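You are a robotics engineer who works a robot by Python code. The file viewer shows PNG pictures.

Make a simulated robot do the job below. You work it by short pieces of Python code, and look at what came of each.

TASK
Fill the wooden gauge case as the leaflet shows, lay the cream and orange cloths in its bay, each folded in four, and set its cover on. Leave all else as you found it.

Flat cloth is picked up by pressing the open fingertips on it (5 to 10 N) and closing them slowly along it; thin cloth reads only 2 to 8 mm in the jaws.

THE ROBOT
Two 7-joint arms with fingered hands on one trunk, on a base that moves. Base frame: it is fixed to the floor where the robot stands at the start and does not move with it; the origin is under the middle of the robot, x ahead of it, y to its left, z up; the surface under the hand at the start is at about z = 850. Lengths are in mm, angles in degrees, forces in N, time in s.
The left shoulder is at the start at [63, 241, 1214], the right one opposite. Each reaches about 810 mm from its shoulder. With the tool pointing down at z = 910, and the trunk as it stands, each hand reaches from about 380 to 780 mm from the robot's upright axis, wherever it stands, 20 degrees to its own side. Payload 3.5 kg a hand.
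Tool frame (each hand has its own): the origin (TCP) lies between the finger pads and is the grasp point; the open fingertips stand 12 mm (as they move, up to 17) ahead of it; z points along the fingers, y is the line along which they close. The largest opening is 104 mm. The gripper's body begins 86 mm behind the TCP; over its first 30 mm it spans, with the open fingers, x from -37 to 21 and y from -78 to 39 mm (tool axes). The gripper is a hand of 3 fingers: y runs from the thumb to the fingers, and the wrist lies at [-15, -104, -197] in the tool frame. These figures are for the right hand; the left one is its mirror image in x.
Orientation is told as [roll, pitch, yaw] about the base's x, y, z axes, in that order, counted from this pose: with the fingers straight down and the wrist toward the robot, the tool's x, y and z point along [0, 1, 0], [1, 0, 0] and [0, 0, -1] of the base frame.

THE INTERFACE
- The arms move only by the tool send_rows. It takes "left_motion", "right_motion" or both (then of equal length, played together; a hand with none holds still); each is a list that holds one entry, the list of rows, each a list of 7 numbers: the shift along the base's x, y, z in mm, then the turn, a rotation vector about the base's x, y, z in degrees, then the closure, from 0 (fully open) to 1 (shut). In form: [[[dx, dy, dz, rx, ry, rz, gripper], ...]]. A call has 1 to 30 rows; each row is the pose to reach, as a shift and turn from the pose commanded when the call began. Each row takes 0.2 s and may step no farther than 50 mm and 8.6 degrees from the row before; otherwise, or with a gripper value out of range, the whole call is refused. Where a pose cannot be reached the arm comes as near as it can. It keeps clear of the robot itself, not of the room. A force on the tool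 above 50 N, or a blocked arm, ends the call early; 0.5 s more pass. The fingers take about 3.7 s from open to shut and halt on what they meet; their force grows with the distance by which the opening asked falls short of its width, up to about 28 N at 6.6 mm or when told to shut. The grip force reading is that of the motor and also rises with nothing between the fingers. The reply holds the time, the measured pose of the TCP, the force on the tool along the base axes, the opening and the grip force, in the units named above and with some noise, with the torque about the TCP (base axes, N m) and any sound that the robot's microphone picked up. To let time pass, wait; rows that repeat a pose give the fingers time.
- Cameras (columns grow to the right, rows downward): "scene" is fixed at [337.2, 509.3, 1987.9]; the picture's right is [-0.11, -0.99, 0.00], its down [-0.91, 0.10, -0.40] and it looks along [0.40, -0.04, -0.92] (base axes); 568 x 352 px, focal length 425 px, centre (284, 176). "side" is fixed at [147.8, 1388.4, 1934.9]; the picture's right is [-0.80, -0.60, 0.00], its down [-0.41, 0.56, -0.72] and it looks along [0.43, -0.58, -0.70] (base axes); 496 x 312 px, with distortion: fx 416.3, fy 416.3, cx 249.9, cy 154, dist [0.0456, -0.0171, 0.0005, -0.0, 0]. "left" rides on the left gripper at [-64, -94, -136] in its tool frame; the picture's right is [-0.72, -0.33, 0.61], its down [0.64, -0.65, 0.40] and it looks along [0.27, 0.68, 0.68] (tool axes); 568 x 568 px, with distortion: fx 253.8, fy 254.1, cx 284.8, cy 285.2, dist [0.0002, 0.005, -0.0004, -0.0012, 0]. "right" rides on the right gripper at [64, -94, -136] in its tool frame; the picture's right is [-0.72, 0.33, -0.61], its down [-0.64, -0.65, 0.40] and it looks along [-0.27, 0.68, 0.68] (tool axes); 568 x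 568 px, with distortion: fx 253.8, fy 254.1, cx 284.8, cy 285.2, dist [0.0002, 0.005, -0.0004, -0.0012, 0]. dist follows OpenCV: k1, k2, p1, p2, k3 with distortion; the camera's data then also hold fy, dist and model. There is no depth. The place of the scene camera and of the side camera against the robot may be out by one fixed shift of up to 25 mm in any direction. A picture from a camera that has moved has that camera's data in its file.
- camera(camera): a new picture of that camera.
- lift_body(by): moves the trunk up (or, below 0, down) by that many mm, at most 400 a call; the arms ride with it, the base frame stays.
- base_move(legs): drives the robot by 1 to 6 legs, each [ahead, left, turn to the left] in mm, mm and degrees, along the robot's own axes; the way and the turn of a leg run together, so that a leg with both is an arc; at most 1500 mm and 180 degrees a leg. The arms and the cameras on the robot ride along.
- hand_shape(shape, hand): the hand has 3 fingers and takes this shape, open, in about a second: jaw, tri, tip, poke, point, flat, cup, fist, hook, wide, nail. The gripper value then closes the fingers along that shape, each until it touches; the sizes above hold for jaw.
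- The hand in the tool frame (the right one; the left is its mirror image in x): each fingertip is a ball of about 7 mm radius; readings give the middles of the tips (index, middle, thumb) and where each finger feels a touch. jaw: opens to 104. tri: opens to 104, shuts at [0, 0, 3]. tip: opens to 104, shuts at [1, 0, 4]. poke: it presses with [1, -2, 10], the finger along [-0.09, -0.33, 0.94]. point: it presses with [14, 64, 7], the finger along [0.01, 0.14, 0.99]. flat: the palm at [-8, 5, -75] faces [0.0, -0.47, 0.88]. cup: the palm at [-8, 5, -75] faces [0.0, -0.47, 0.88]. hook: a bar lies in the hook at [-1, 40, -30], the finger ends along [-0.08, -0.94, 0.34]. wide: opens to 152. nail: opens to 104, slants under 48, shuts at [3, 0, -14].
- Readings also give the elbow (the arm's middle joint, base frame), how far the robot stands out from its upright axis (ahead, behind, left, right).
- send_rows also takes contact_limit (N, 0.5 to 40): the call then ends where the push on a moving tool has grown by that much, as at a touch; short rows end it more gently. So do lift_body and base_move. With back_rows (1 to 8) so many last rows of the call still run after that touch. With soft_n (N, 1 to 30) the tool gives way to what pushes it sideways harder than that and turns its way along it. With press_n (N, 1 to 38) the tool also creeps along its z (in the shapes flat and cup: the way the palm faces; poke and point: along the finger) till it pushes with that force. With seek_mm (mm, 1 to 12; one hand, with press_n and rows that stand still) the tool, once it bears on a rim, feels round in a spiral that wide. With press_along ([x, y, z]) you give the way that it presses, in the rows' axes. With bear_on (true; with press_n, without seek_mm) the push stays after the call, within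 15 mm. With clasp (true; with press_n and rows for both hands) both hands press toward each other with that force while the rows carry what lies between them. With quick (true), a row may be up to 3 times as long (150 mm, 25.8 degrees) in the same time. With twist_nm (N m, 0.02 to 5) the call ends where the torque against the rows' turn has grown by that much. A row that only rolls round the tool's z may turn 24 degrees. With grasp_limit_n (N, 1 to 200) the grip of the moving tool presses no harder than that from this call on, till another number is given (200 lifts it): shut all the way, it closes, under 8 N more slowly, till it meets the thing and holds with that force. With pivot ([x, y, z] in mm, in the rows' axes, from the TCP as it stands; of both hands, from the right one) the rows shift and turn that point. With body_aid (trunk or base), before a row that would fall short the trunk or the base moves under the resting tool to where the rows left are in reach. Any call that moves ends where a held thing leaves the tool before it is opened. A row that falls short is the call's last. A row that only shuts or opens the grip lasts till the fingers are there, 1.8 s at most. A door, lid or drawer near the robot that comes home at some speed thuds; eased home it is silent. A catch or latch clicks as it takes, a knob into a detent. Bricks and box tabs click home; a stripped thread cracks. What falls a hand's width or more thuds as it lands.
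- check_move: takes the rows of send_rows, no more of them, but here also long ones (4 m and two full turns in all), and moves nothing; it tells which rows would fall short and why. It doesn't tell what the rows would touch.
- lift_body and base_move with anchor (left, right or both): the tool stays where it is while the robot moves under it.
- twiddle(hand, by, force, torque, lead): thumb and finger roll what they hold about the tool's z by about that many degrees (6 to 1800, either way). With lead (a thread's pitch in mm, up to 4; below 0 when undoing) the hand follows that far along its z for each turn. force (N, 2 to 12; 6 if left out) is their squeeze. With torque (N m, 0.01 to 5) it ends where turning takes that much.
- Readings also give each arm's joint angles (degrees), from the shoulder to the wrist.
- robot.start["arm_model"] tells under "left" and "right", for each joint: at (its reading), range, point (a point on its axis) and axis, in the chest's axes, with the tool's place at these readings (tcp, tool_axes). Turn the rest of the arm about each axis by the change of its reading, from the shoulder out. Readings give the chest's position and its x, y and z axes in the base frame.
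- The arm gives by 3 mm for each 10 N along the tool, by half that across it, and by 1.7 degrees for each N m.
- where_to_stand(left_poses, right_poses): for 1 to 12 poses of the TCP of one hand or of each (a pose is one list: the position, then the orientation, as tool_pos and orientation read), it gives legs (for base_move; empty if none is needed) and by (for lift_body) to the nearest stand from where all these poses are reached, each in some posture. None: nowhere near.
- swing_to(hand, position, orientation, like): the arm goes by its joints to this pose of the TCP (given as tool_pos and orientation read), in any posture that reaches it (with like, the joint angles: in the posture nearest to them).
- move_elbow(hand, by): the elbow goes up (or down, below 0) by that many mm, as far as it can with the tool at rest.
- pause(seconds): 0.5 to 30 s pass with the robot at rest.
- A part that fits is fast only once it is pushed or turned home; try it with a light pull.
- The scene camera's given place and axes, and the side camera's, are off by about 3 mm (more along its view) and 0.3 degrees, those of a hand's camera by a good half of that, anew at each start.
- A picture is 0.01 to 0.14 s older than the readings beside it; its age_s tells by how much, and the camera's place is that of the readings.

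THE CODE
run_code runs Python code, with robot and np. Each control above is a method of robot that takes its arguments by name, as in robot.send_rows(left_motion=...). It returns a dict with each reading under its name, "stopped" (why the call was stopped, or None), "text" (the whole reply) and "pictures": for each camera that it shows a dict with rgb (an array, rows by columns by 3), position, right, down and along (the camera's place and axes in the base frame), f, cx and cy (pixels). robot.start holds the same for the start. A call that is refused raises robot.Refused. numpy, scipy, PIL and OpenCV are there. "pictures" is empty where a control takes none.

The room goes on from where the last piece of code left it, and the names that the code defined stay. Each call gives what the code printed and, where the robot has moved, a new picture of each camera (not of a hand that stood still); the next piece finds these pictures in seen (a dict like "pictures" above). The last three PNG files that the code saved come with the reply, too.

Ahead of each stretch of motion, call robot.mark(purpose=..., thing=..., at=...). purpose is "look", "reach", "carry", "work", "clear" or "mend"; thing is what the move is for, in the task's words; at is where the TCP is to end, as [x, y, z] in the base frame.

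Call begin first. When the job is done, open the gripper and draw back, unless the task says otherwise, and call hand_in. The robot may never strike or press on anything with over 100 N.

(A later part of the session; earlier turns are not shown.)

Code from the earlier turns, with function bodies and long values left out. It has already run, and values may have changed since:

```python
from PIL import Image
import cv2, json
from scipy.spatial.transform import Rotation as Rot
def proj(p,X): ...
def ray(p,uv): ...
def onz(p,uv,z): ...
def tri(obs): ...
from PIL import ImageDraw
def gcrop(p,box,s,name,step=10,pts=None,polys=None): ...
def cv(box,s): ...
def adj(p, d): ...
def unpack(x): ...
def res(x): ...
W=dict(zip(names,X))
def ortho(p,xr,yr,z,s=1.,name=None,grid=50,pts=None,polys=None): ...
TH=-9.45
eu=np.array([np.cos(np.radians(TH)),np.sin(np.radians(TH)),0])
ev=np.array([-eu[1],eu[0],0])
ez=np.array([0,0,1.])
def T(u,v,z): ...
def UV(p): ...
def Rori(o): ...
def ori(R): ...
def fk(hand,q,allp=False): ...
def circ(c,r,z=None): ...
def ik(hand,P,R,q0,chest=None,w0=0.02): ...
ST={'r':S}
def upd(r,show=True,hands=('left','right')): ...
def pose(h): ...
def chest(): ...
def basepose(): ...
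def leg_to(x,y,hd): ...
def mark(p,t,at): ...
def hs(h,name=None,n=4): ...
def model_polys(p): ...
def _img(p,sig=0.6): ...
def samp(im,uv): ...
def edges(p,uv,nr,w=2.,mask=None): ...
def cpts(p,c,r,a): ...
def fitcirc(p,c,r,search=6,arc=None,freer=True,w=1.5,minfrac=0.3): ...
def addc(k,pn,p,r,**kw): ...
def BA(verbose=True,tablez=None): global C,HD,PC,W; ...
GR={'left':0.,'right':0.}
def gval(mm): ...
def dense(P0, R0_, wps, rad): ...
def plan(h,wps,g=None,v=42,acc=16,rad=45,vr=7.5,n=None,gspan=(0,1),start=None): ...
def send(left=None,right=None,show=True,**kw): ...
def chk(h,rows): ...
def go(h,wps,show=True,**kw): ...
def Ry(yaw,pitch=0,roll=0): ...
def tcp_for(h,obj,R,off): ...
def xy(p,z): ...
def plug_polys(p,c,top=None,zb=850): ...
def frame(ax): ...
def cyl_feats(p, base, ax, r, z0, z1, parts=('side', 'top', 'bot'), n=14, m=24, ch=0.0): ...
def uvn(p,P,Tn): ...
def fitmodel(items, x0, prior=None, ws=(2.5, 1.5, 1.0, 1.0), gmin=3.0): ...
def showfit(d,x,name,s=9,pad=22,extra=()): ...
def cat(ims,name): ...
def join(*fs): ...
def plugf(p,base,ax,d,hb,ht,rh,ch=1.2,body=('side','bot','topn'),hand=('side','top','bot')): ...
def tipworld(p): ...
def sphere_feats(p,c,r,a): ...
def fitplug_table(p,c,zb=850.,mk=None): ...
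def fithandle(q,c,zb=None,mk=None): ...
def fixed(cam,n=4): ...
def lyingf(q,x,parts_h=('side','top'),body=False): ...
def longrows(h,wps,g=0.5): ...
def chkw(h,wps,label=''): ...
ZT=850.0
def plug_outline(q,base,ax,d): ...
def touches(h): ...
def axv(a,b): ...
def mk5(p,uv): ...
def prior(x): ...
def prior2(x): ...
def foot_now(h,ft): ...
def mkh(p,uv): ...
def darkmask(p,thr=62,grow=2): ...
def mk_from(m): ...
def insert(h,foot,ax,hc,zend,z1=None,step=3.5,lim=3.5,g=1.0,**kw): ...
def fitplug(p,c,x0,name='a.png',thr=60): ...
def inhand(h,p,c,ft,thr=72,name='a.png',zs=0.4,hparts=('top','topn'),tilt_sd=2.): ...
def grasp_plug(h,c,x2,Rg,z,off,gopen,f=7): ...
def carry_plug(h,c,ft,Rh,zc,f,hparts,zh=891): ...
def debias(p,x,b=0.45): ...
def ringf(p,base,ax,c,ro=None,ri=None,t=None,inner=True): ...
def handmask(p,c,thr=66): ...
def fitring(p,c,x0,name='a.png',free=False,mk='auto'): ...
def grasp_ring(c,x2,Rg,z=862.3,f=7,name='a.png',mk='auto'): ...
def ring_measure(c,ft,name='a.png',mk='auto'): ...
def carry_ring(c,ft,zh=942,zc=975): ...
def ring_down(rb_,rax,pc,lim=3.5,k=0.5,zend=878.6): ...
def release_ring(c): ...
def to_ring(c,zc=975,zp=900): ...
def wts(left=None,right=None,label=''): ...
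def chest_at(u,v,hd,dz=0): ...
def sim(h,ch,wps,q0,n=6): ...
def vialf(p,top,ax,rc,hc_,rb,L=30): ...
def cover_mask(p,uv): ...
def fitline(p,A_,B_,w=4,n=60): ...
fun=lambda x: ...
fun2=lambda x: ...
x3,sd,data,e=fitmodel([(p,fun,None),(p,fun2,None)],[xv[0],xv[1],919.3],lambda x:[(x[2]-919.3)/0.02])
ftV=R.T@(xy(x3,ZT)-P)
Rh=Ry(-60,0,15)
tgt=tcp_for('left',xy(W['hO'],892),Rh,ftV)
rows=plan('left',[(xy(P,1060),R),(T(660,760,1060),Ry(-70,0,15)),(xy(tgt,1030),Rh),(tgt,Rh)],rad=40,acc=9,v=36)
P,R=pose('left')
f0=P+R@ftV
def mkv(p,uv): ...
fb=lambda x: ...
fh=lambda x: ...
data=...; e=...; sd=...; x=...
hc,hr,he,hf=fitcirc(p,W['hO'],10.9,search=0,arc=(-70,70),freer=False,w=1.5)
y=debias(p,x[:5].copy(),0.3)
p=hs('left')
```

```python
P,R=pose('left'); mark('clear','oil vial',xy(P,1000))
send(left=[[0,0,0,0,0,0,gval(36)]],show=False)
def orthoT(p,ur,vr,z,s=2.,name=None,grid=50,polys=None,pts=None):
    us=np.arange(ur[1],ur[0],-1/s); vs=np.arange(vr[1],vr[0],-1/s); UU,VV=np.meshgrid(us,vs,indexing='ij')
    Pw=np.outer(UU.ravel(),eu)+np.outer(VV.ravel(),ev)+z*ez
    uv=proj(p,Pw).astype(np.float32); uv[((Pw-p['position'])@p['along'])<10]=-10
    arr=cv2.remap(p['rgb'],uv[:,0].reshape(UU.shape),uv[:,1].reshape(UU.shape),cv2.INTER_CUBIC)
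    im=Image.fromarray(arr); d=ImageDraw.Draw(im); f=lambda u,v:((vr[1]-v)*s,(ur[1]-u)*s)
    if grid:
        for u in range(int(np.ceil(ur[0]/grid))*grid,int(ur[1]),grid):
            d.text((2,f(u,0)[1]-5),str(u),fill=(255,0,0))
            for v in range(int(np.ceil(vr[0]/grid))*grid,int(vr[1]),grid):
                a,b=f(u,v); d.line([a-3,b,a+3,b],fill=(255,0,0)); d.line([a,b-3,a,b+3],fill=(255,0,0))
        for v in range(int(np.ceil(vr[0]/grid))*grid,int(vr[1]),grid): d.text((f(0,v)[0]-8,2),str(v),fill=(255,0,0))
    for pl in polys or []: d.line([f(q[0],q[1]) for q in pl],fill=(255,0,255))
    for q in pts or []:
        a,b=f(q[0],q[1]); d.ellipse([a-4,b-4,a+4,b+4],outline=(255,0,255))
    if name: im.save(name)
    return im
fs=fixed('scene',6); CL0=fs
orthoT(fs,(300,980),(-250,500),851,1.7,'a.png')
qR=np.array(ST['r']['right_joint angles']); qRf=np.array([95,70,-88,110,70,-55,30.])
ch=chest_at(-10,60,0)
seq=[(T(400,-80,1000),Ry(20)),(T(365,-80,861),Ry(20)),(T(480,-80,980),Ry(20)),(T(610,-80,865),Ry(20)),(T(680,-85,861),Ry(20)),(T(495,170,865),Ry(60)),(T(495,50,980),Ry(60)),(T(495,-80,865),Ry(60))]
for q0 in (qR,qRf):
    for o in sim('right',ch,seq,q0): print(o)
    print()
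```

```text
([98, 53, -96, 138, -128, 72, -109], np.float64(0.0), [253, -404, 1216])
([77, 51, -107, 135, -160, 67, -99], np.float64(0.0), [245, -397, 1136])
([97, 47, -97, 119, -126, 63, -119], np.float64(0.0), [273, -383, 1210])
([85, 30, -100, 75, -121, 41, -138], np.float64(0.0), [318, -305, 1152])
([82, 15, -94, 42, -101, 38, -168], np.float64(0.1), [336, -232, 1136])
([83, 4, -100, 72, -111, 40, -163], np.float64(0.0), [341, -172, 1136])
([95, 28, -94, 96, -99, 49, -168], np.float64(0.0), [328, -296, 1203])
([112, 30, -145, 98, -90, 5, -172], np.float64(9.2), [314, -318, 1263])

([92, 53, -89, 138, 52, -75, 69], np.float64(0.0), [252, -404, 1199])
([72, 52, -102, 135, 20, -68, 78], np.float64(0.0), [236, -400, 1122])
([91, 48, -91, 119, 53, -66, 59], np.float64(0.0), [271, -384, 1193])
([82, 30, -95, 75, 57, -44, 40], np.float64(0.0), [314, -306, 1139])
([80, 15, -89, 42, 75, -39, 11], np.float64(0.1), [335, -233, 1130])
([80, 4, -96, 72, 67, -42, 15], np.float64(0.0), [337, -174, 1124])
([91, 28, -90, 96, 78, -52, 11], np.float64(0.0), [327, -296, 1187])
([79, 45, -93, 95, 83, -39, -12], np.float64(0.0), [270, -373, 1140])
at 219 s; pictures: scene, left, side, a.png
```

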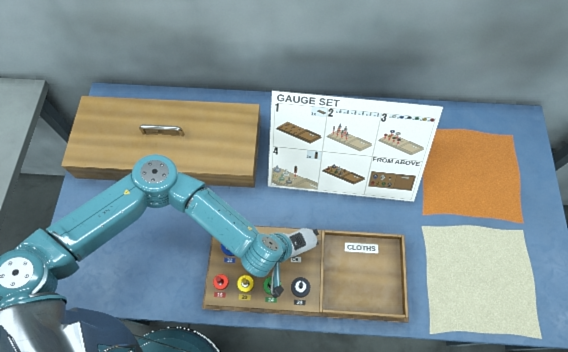

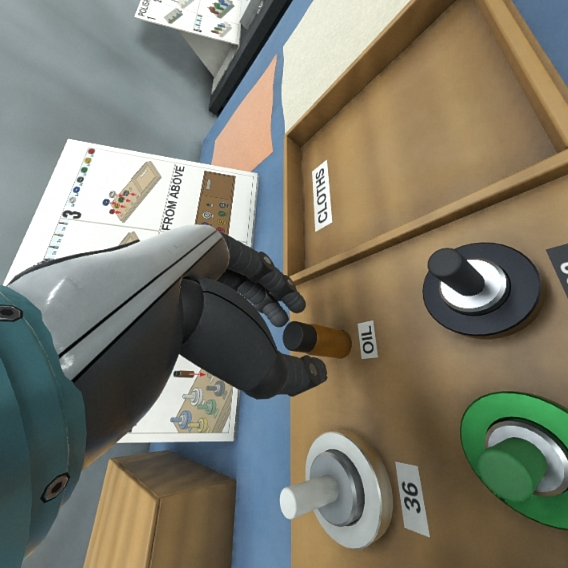

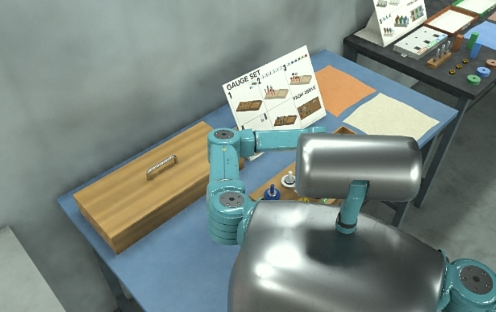

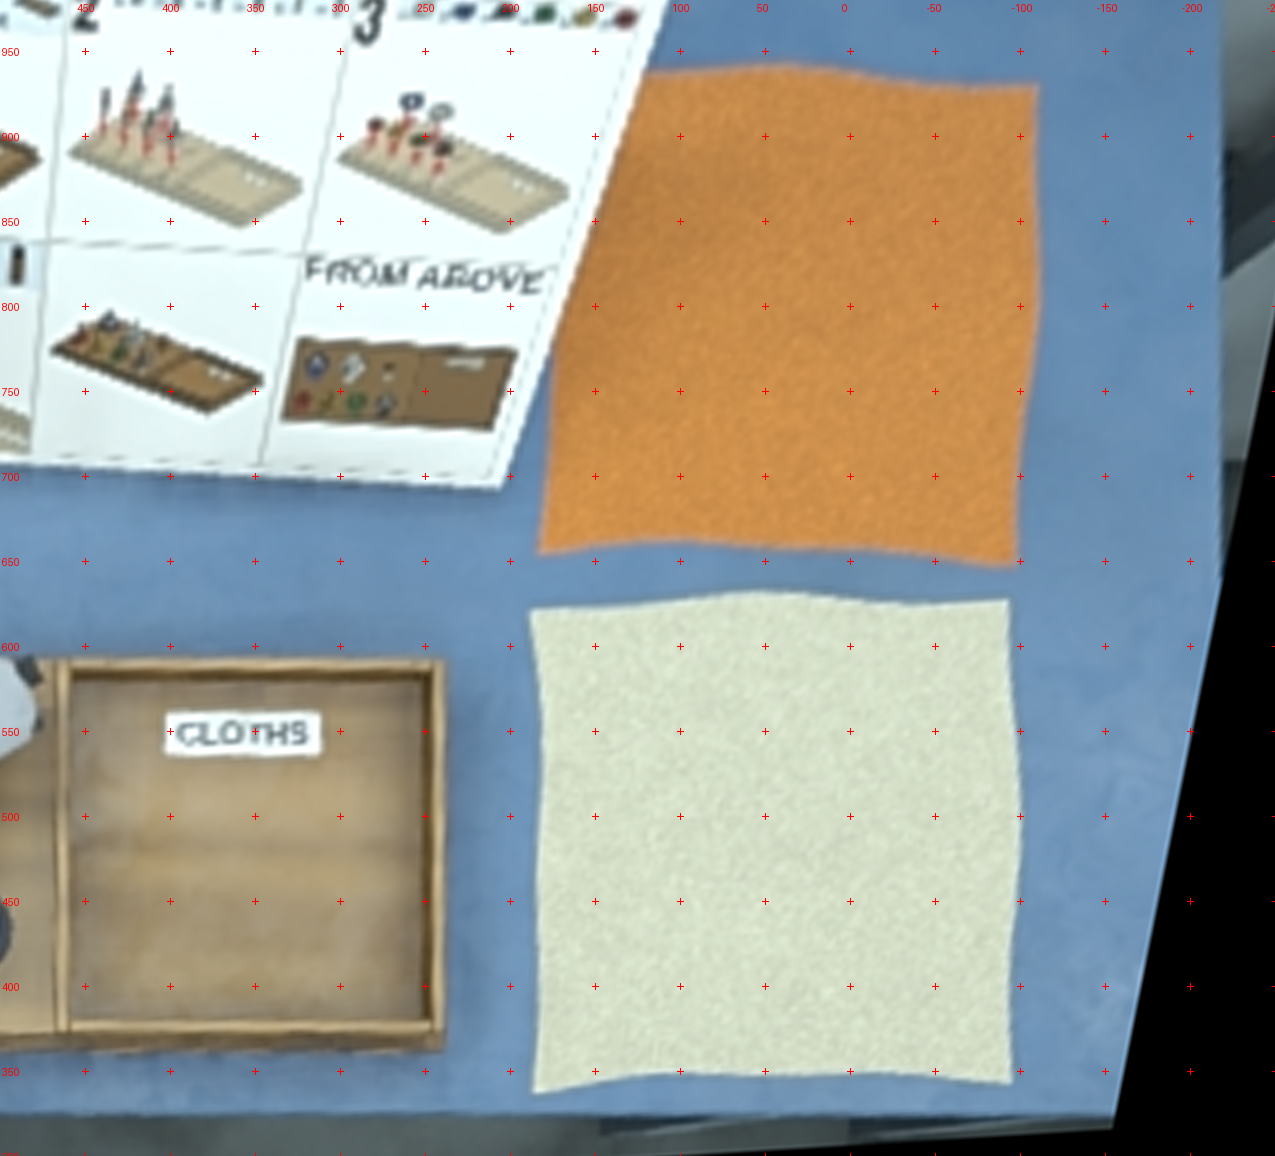

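```python
b=basepose()
def RF(a,l,z,yaw,b=None):
    b=basepose() if b is None else b; Rz=Rot.from_euler('z',b[2],degrees=True).as_matrix()
    return np.array([b[0],b[1],0])+Rz@np.array([a,l,z]), Ry(yaw+b[2]-TH)
P,R=pose('left'); Pl,Rl=RF(420,135,1010,-20)
mark('reach','cream cloth',T(365,165,861))
go('left',[(xy(P,1000),None),(Pl,Rl)],rad=40)
Pr,Rr=RF(420,-135,1010,20)
mark('reach','cream cloth',T(370,-75,861))
r=upd(robot.swing_to(hand='right',position=[float(v) for v in Pr],orientation=[float(v) for v in ori(Rr)],like=[92,53,-89,138,52,-75,69]),hands=['right'])
```

```text
t=220.6 stop=None
 left pos [ 521.   585.9 1009.7] uv [ 417.7  663.5 1009.7] ori [  0.    0.1 -94.2] F [ 0.6 -0.6  1.1] M [0.17, 0.03, -0.04] gap 33.3 gf 0.1 elbow [ 788.  821. 1177.] q [ 84.4  51.6 -78.6 136.   52.9 -79.9  64.3]
 | left joints allow a turn about the tool's z of: [230.0, -100.0]
t=225.4 stop=None
 right pos [ 261.8  510.4 1010.4] uv [ 174.4  546.5 1010.4] ori [  0.1   0.  -54. ] F [ 0.1  0.  -0.3] M [-0.02, 0.02, -0.01] gap 49.6 gf 0.1 elbow [ -90.  563. 1194.] q [ 90.6  50.9 -84.9 135.8  53.7 -77.6  67.6]
at 225 s; pictures: scene, right, left, side
```

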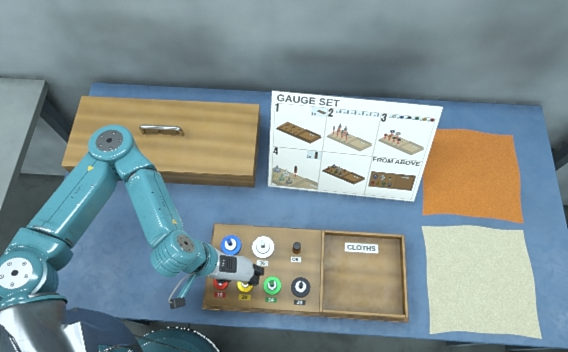

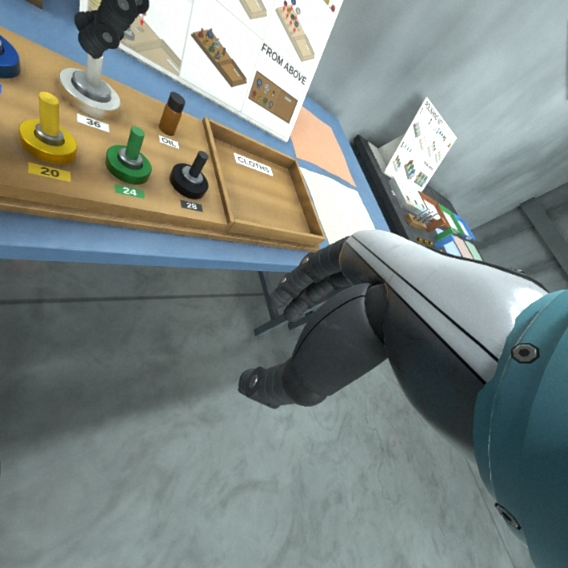

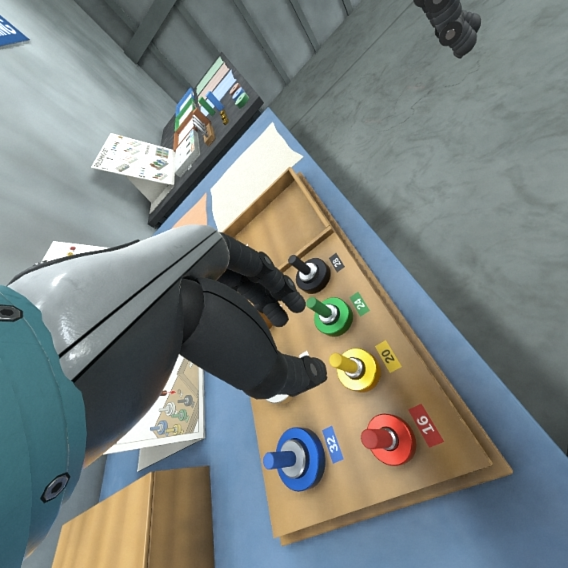

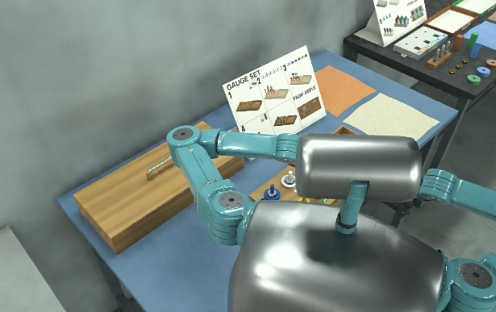

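```python
g=T(35,175,0); lg=leg_to(g[0],g[1],TH); print(lg)
mark('reach','cream cloth',T(365,165,861))
r=upd(robot.base_move(legs=[lg])); b=basepose(); print(UV([b[0],b[1],0]),b[2]-TH)
pl_=hs('left','D_l1',6); pr_=hs('right','D_r1',6)
cat([orthoT(pl_,(300,700),(-150,300),851,1.6),orthoT(pr_,(300,700),(-150,300),851,1.6)],'a.png')
```

```text
[383.7700016762499, -766.630887131777, 64.51645802632005]
t=230.2 stop=None
 left pos [ 497.4  234.3 1009.7] uv [ 452.2  312.8 1009.7] ori [  0.    0.2 -29.4] F [0.6 0.2 0.5] M [0.02, 0.11, -0.04] gap 33.3 gf 0.1 elbow [ 399.  576. 1176.] q [ 84.7  51.5 -78.4 135.9  53.2 -80.1  64.3]
 right pos [ 453.7  -32.5 1009.9] uv [ 452.9   42.4 1009.9] ori [ 0.   0.  10.7] F [-0.3  0.1 -0.1] M [-0.02, -0.07, 0.0] gap 49.6 gf 0.0 elbow [ 256. -328. 1194.] q [ 90.6  51.  -84.9 135.9  53.6 -77.5  67.5]
 | cut short: leg 1
[ 31.5 172.3   0. ] 0.1732436535873152
at 230 s; pictures: scene, right, left, side, a.png
```

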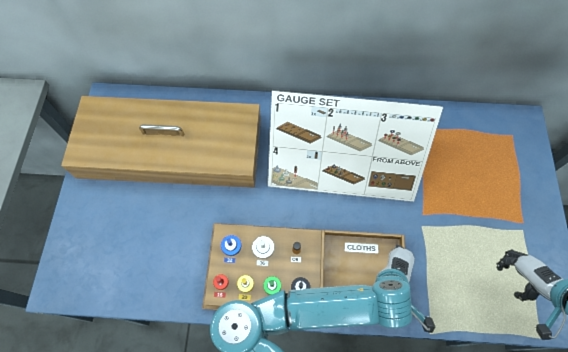

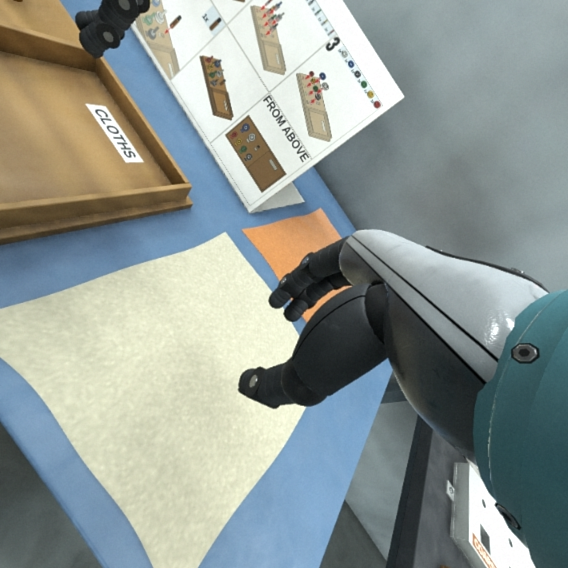

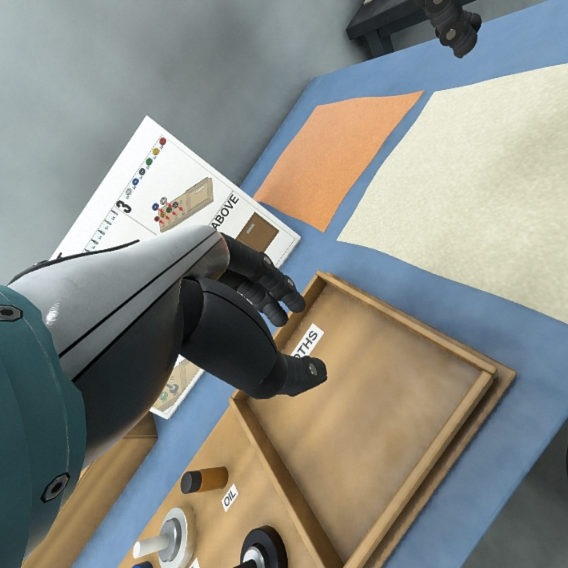

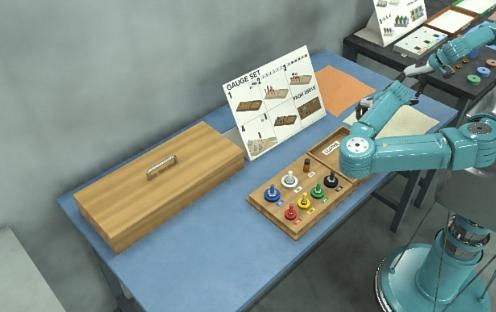

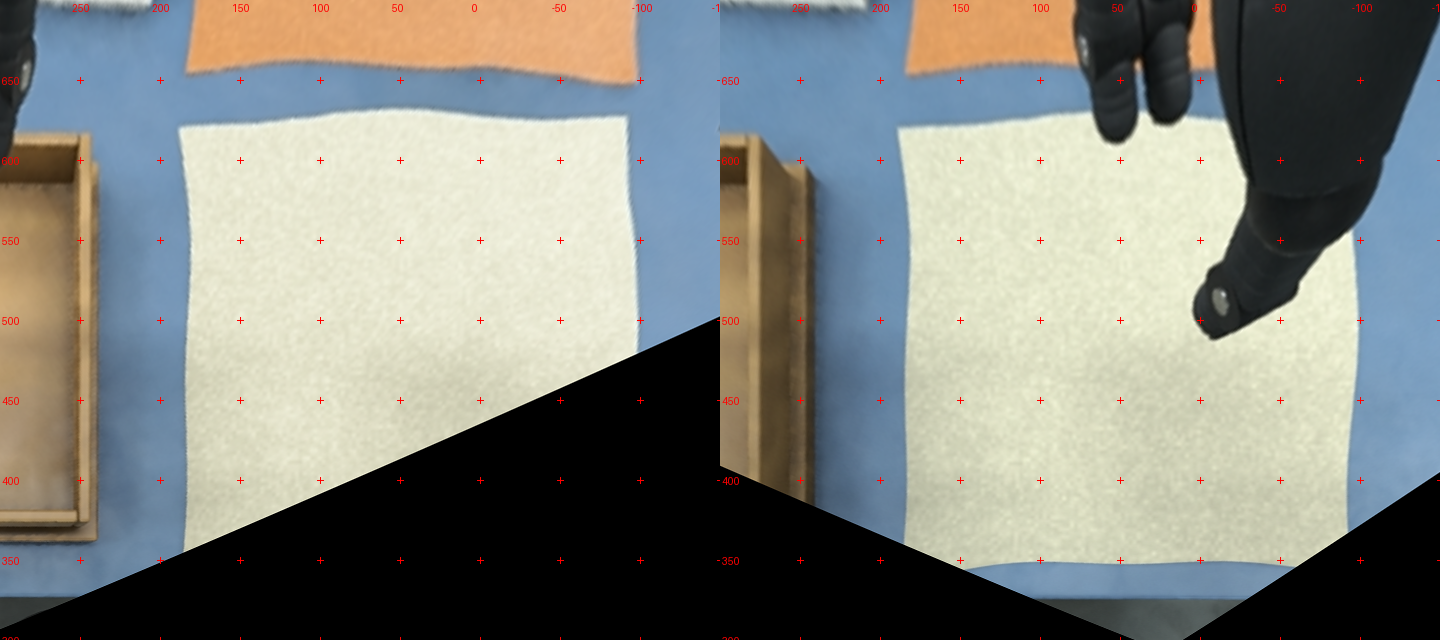

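```python
print([l for l in r['text'].split('\n') if not l.startswith(('left_','right_'))])
def plan2(wl,wr,gl=None,gr=None,**k):
    n=k.pop('n',None)
    a=plan('left',wl,g=gl,**k); b=plan('right',wr,g=gr,**k); n=n or max(len(a),len(b))
    return plan('left',wl,g=gl,n=n,**k),plan('right',wr,g=gr,n=n,**k)
def chk2(a,b):
    r=robot.check_move(left_motion=[a],right_motion=[b]); print('check',len(a),r['text'].split('\n')[0],'|',[l for l in r['text'].split('\n')[1:] if 'fingertips' not in l])
RL,RR=Ry(-20),Ry(20)
L=[(T(365,163,900),RL),(T(365,163,862),RL),(T(395,163,895),RL),(T(470,163,950),RL),(T(600,163,880),RL),(T(630,163,875),RL)]
Rr_=[(T(370,-72,900),RR),(T(370,-72,862),RR),(T(400,-72,895),RR),(T(475,-72,950),RR),(T(605,-72,880),RR),(T(635,-72,875),RR)]
chk2(longrows('left',L),longrows('right',Rr_))
```

```text
['clock: 230.2', 'trunk travel left (down, up): [-311.0, 443.0]', 'robot x, y, heading: [59.4, 164.8, -9.2]', 'stands out: [490.0, 240.0, 520.0, 520.0]', 'chest position: [101.7, 159.7, 1217.0]', 'chest axes: [[0.9799, -0.1601, -0.1187], [0.1612, 0.9869, 0.0001], [0.1171, -0.0192, 0.9929]]', 'cut short: leg 1']
check 6 right hand would fall short: row 1 (row 1: joint 4 at its end (1 is at the shoulder); short by 94.0 mm and 0.0 degrees; another posture of the arm reaches the last pose; with body_aid the robot looks for a place from which the rows are in reach) | []
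at 230 s; pictures: scene, side
```

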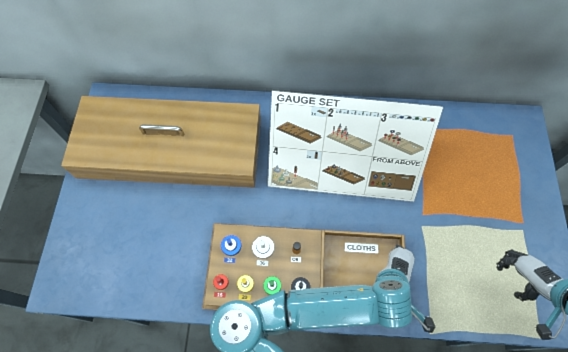

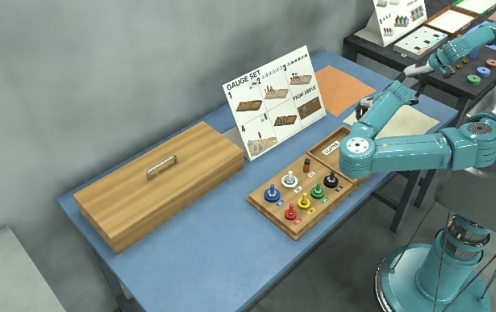

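```python
RL,RR=Ry(-16),Ry(28)
def dirUV(yaw): return np.cos(np.radians(yaw))*eu+np.sin(np.radians(yaw))*ev
OPN=32
thL=T(344.5,172,0); thR=T(349,-82,0)     # where the thumbs land
pL=xy(thL+dirUV(-16)*(OPN/2+7.5),869); pR=xy(thR+dirUV(28)*(OPN/2+7.5),869); print(UV(pL),UV(pR))
mark('reach','cream cloth, near corners',xy(pL,862))
robot.hand_shape(shape='jaw',hand='left'); upd(robot.hand_shape(shape='jaw',hand='right'),show=False); GR['left']=GR['right']=0.
a,b_=plan2([(pL+T(25,5,55),RL),(pL,RL)],[(pR+T(50,5,55),RR),(pR,RR)],gval(OPN),gval(OPN),n=14,rad=30); chk2(a,b_)
```

```text
[367.1 165.5 869. ] [369.7 -71.  869. ]
check 14 every row is in reach | []
at 232 s; pictures: scene, right, left, side
```

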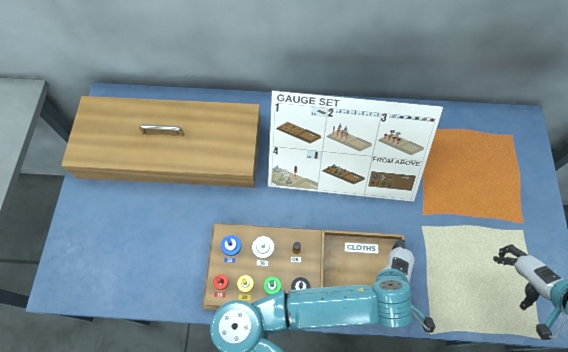

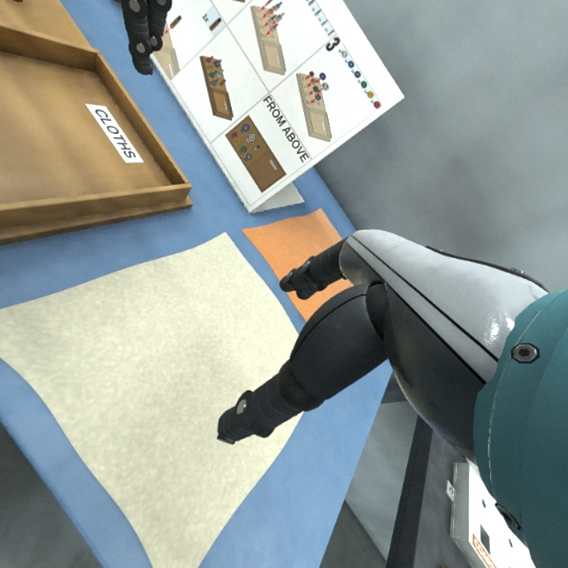

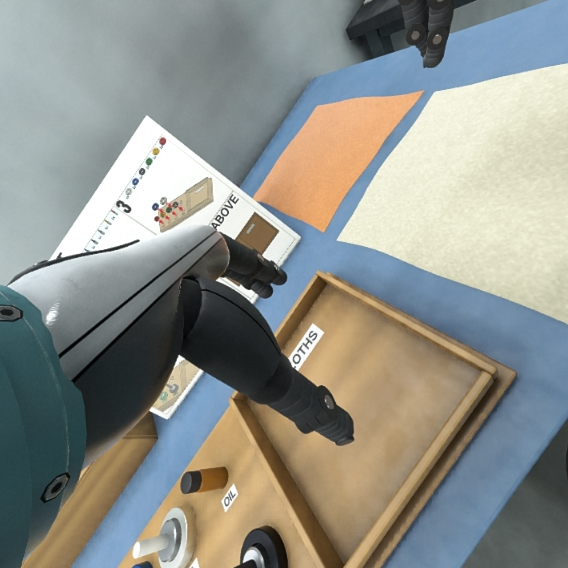

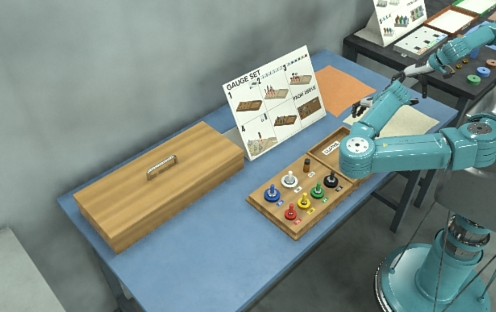

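```python
send(left=a,right=b_)
print(ST['r']['left_fingertips'],ST['r']['right_fingertips'])
def two(name,box=None,s=4):
    pl_=hs('left'); pr_=hs('right')
    cat([gcrop(pl_,box or (220,240,400,440),s,None,20),gcrop(pr_,(568-(box or (220,240,400,440))[2],(box or (220,240,400,440))[1],568-(box or (220,240,400,440))[0],(box or (220,240,400,440))[3]),s,None,20)],name); return pl_,pr_
pl_,pr_=two('a.png')
```

```text
t=235.3 stop=None
 left pos [389.5 102.7 868.9] uv [367.4 165.3 868.9] ori [  0.2  -0.2 -25.5] F [0.  0.5 0.6] M [-0.02, 0.02, 0.0] gap 33.3 gf 0.1 elbow [ 424.  412. 1067.] q [ 67.7  17.  -99.6 127.1  19.9 -95.9  92.4]
 right pos [ 353.2 -131.1  868.6] uv [369.9 -71.3 868.6] ori [-0.1 -0.1 18.7] F [-0.4  0.1  0.3] M [-0.04, -0.03, -0.01] gap 33.3 gf 0.0 elbow [  97. -381. 1172.] q [ 65.2  80.9 -97.  140.5  24.1 -44.7  55.6]
 | left joints allow a turn about the tool's z of: [80.0, -10.0] ; right joints allow a turn about the tool's z of: [10.0, -20.0]
[[-6.0, 23.8, 3.5], [11.4, 22.8, 4.7], [0.0, -24.0, 2.6]] [[6.0, 23.7, 4.4], [-10.8, 23.2, 4.3], [0.0, -24.2, 2.6]]
at 235 s; pictures: scene, right, left, side, a.png
```

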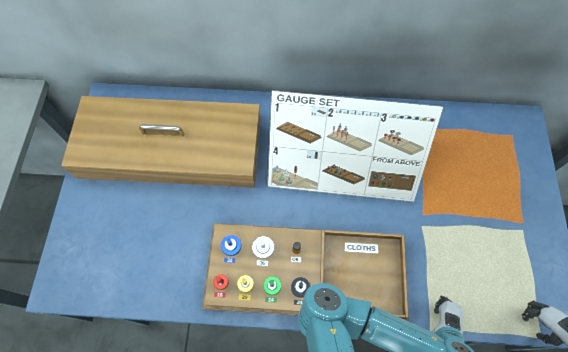

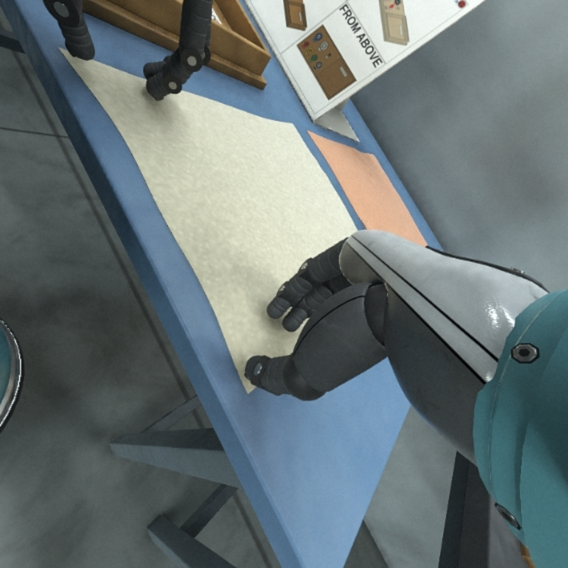

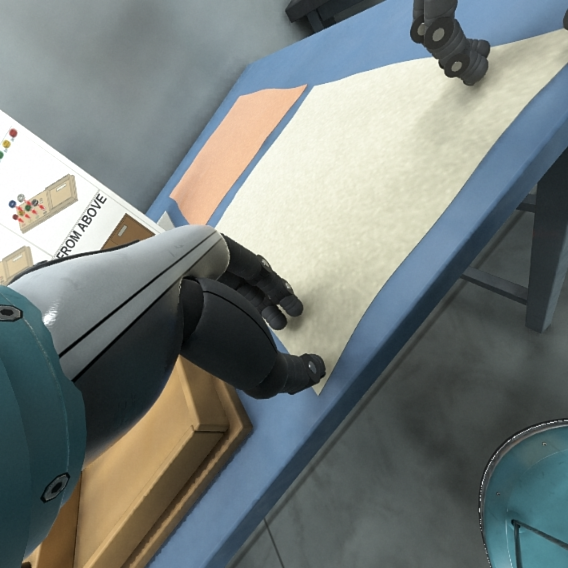

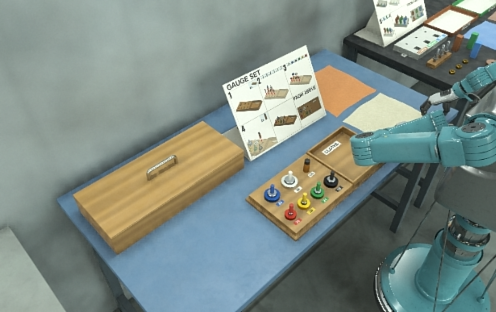

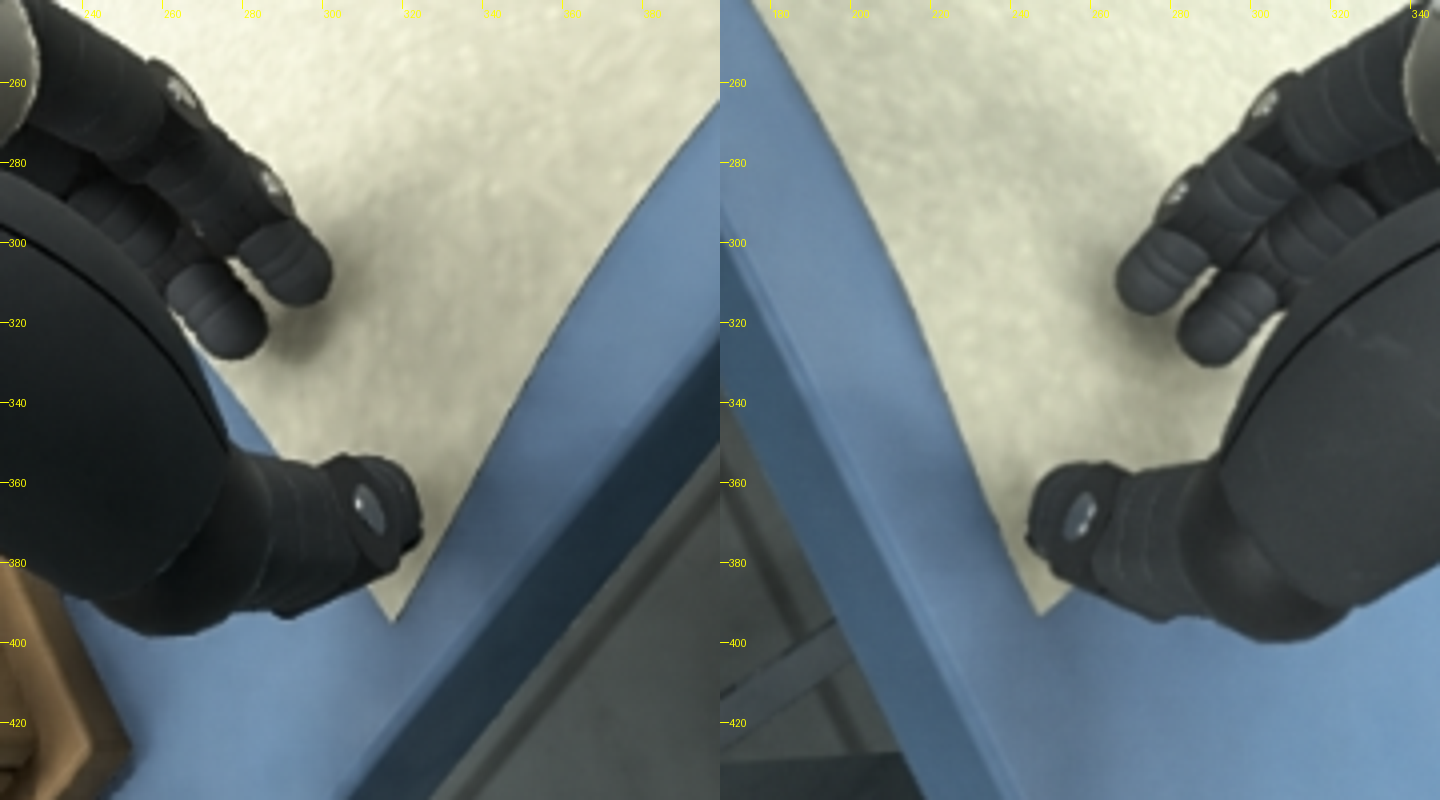

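```python
pl_,pr_=two('a.png')
sc=fixed('scene'); sd=fixed('side')
orthoT(sc,(300,1000),(-250,500),850,1.3,'b.png')
cat([Image.fromarray(pl_['rgb']),Image.fromarray(pr_['rgb'])],'c.png')
```

```text
at 235 s; pictures: a.png, b.png, c.png
```

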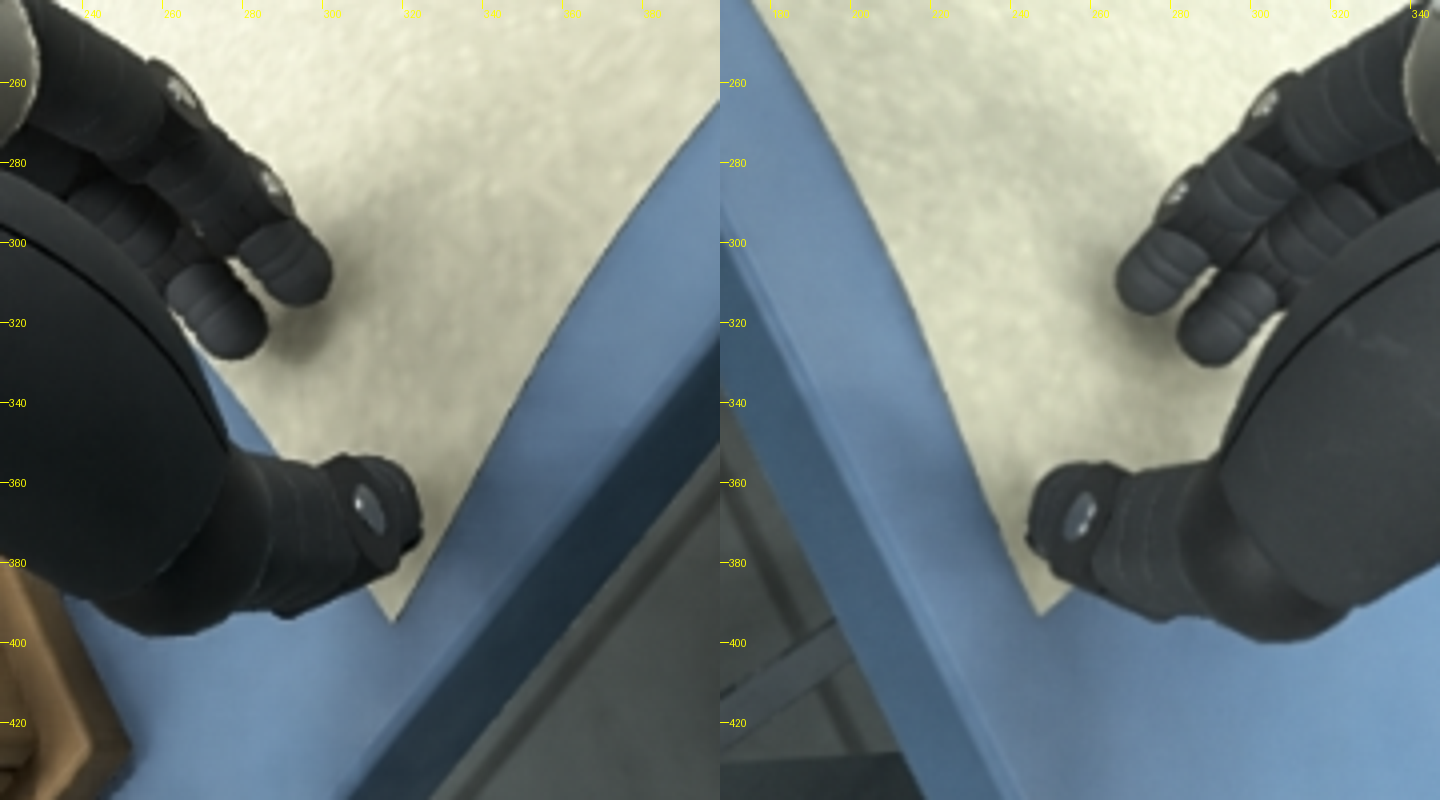

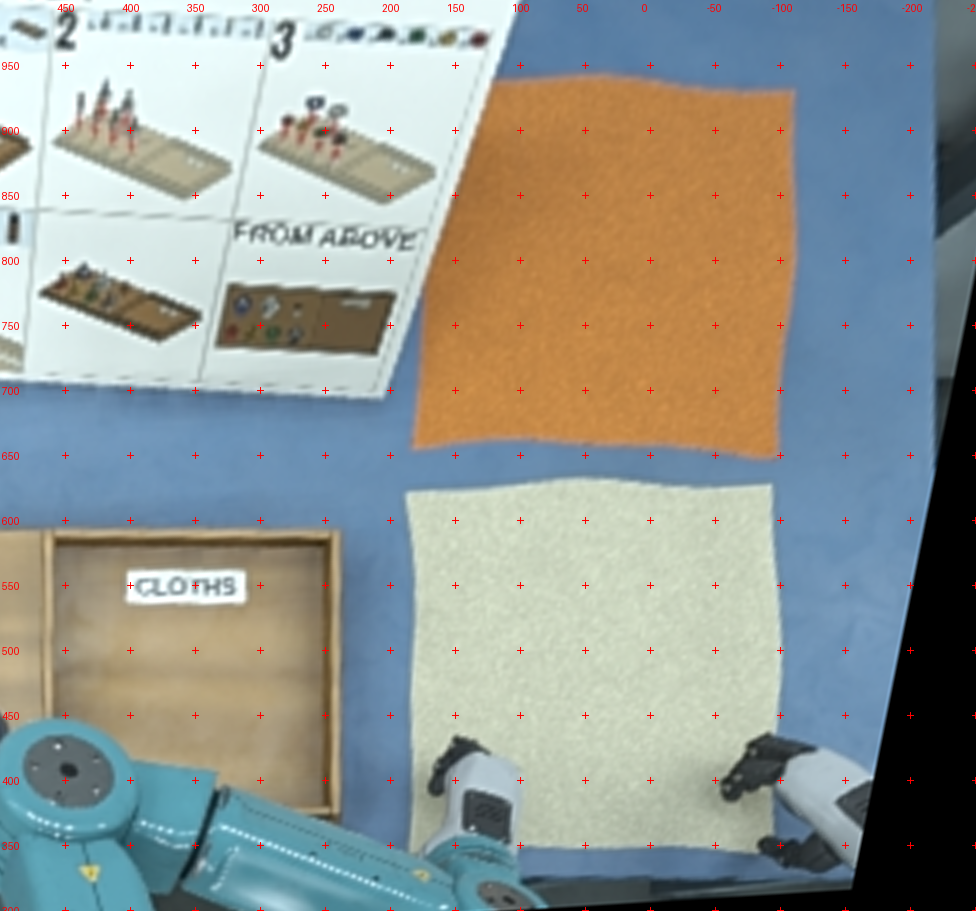

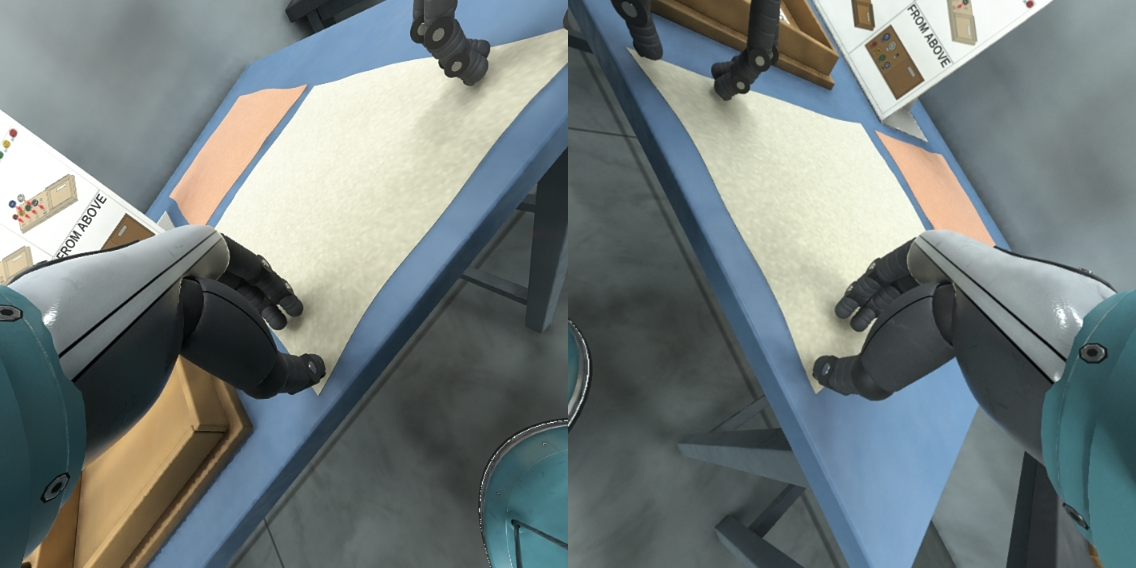

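```python
gl,gr=GR['left'],GR['right']
rowsL=[[0,0,-2,0,0,0,gl]]+[[0,0,-4,0,0,0,gl]]*4
rowsR=[[0,0,-2,0,0,0,gr]]+[[0,0,-4,0,0,0,gr]]*4
r=send(left=rowsL,right=rowsR,press_n=7,grasp_limit_n=20)
print(r.get('left_touch'),r.get('right_touch'))
pl_,pr_=two('a.png')
```

```text
t=236.8 stop=None
 left pos [389.5 102.3 862.1] uv [367.4 164.9 862.1] ori [  0.1  -0.2 -25.5] F [-0.9  0.6  9.5] M [0.06, 0.17, -0.01] gap 33.3 gf 0.1 elbow [ 421.  414. 1063.] q [  67.    17.1 -100.1  126.2   18.9  -94.8   92.3]
 right pos [ 353.9 -129.8  861.5] uv [370.4 -69.9 861.5] ori [ 0.  -0.2 18.8] F [0.1 1.1 3.6] M [-0.02, -0.09, -0.03] gap 27.2 gf 3.1 elbow [ 100. -380. 1169.] q [ 64.   80.1 -97.2 139.5  22.3 -44.   56.6]
 | left_mean force: [-0.38, 0.84, 5.75] ; right_mean force: [-0.33, -0.3, 7.4] ; left joints allow a turn about the tool's z of: [80.0, -80.0] ; right joints allow a turn about the tool's z of: [20.0, -20.0]
None None
at 237 s; pictures: scene, right, left, side, a.png
```

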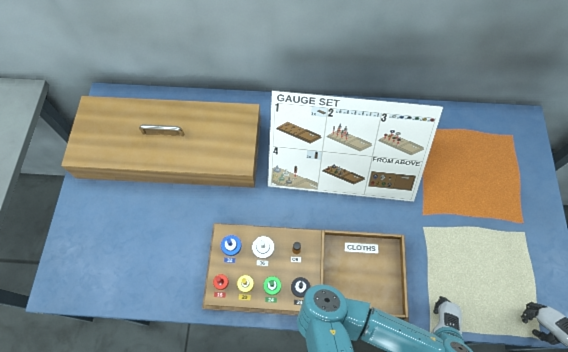

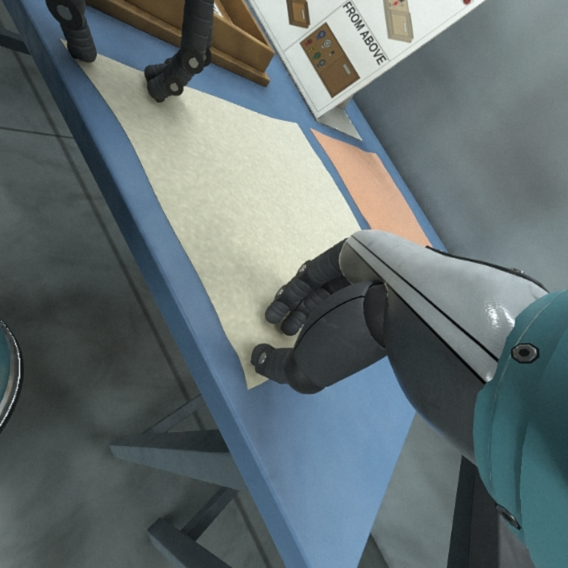

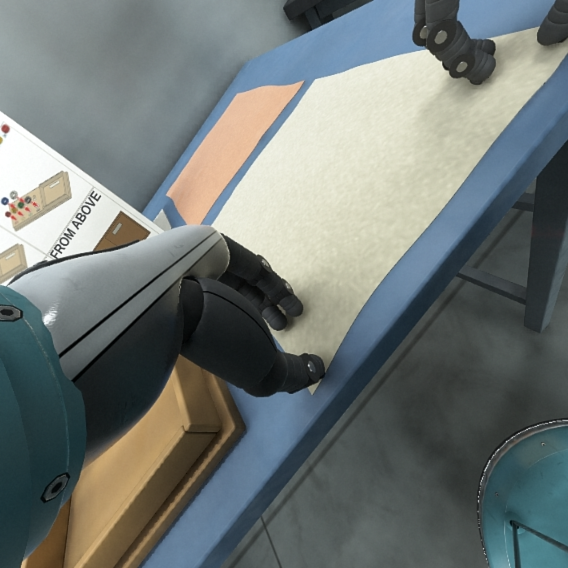

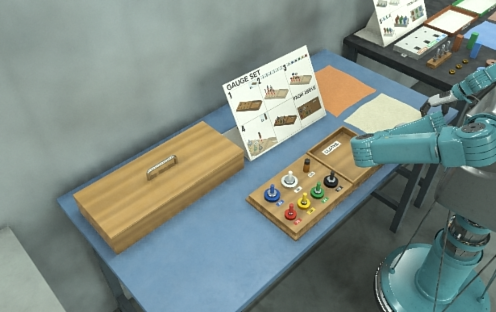

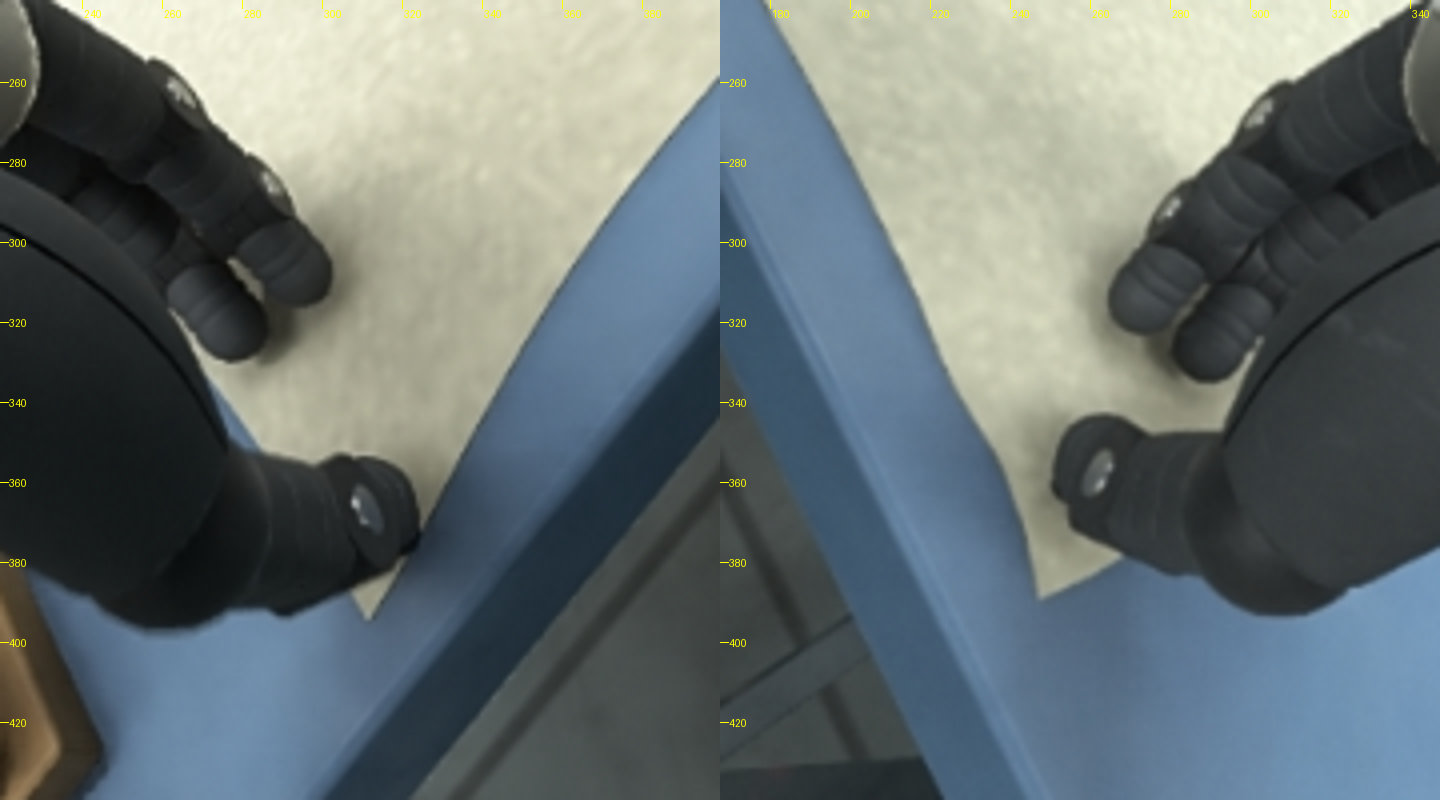

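```python
print(GR, r['left_fingertips'], r['right_fingertips'])
n=9
gL=np.linspace(GR['left'],1,n+1)[1:]; gR=np.linspace(max(GR['right'],gval(27)),1,n+1)[1:]
rowsL=[[0,0,0,0,0,0,float(g)] for g in gL]+[[0,0,0,0,0,0,1.0]]*2
rowsR=[[0,0,0,0,0,0,float(g)] for g in gR]+[[0,0,0,0,0,0,1.0]]*2
r=send(left=rowsL,right=rowsR,press_n=7,grasp_limit_n=20)
print(r['left_fingertips'], r['right_fingertips'])
pl_,pr_=two('a.png')
```

```text
{'left': 0.6923076923076923, 'right': 0.6923076923076923} [[-6.0, 23.8, 3.5], [11.4, 22.8, 4.7], [0.0, -24.0, 2.6]] [[5.5, 17.1, 3.2], [-11.6, 18.4, 3.5], [1.5, -13.9, 1.1]]
t=239.8 stop=stopped in row 7 (left hand): the held thing left the tool; the commanded pose is now the measured one
 left pos [389.2 102.4 860.7] uv [367.1 164.9 860.7] ori [ -0.1   0.1 -25.5] F [ 0.5 -0.5  2.8] M [-0.01, 0.1, -0.04] gap 6.8 gf 20.2 elbow [ 421.  414. 1062.] q [  66.7   17.2 -100.   126.1   18.9  -94.6   92.2]
 right pos [ 353.9 -129.9  861.6] uv [370.4 -70.  861.6] ori [-0.1 -0.4 18.9] F [-0.5  0.7  2.8] M [-0.02, -0.1, -0.03] gap 5.1 gf 16.0 elbow [  99. -380. 1169.] q [ 63.7  80.2 -97.  139.6  21.7 -44.   56.8]
 | left_mean force: [0.18, -0.6, 5.77] ; right_mean force: [0.27, 1.07, 6.65] ; left joints allow a turn about the tool's z of: [80.0, -80.0] ; right joints allow a turn about the tool's z of: [20.0, -20.0] ; stopped in row 7 (left hand): the held thing left the tool; the commanded pose is now the measured one
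[[-6.0, 7.6, 2.5], [10.6, 8.4, 2.0], [0.1, -1.5, -0.7]] [[5.6, 7.8, 2.3], [-10.8, 7.5, 2.7], [0.9, -3.5, 1.1]]
at 240 s; pictures: scene, right, left, side, a.png
```

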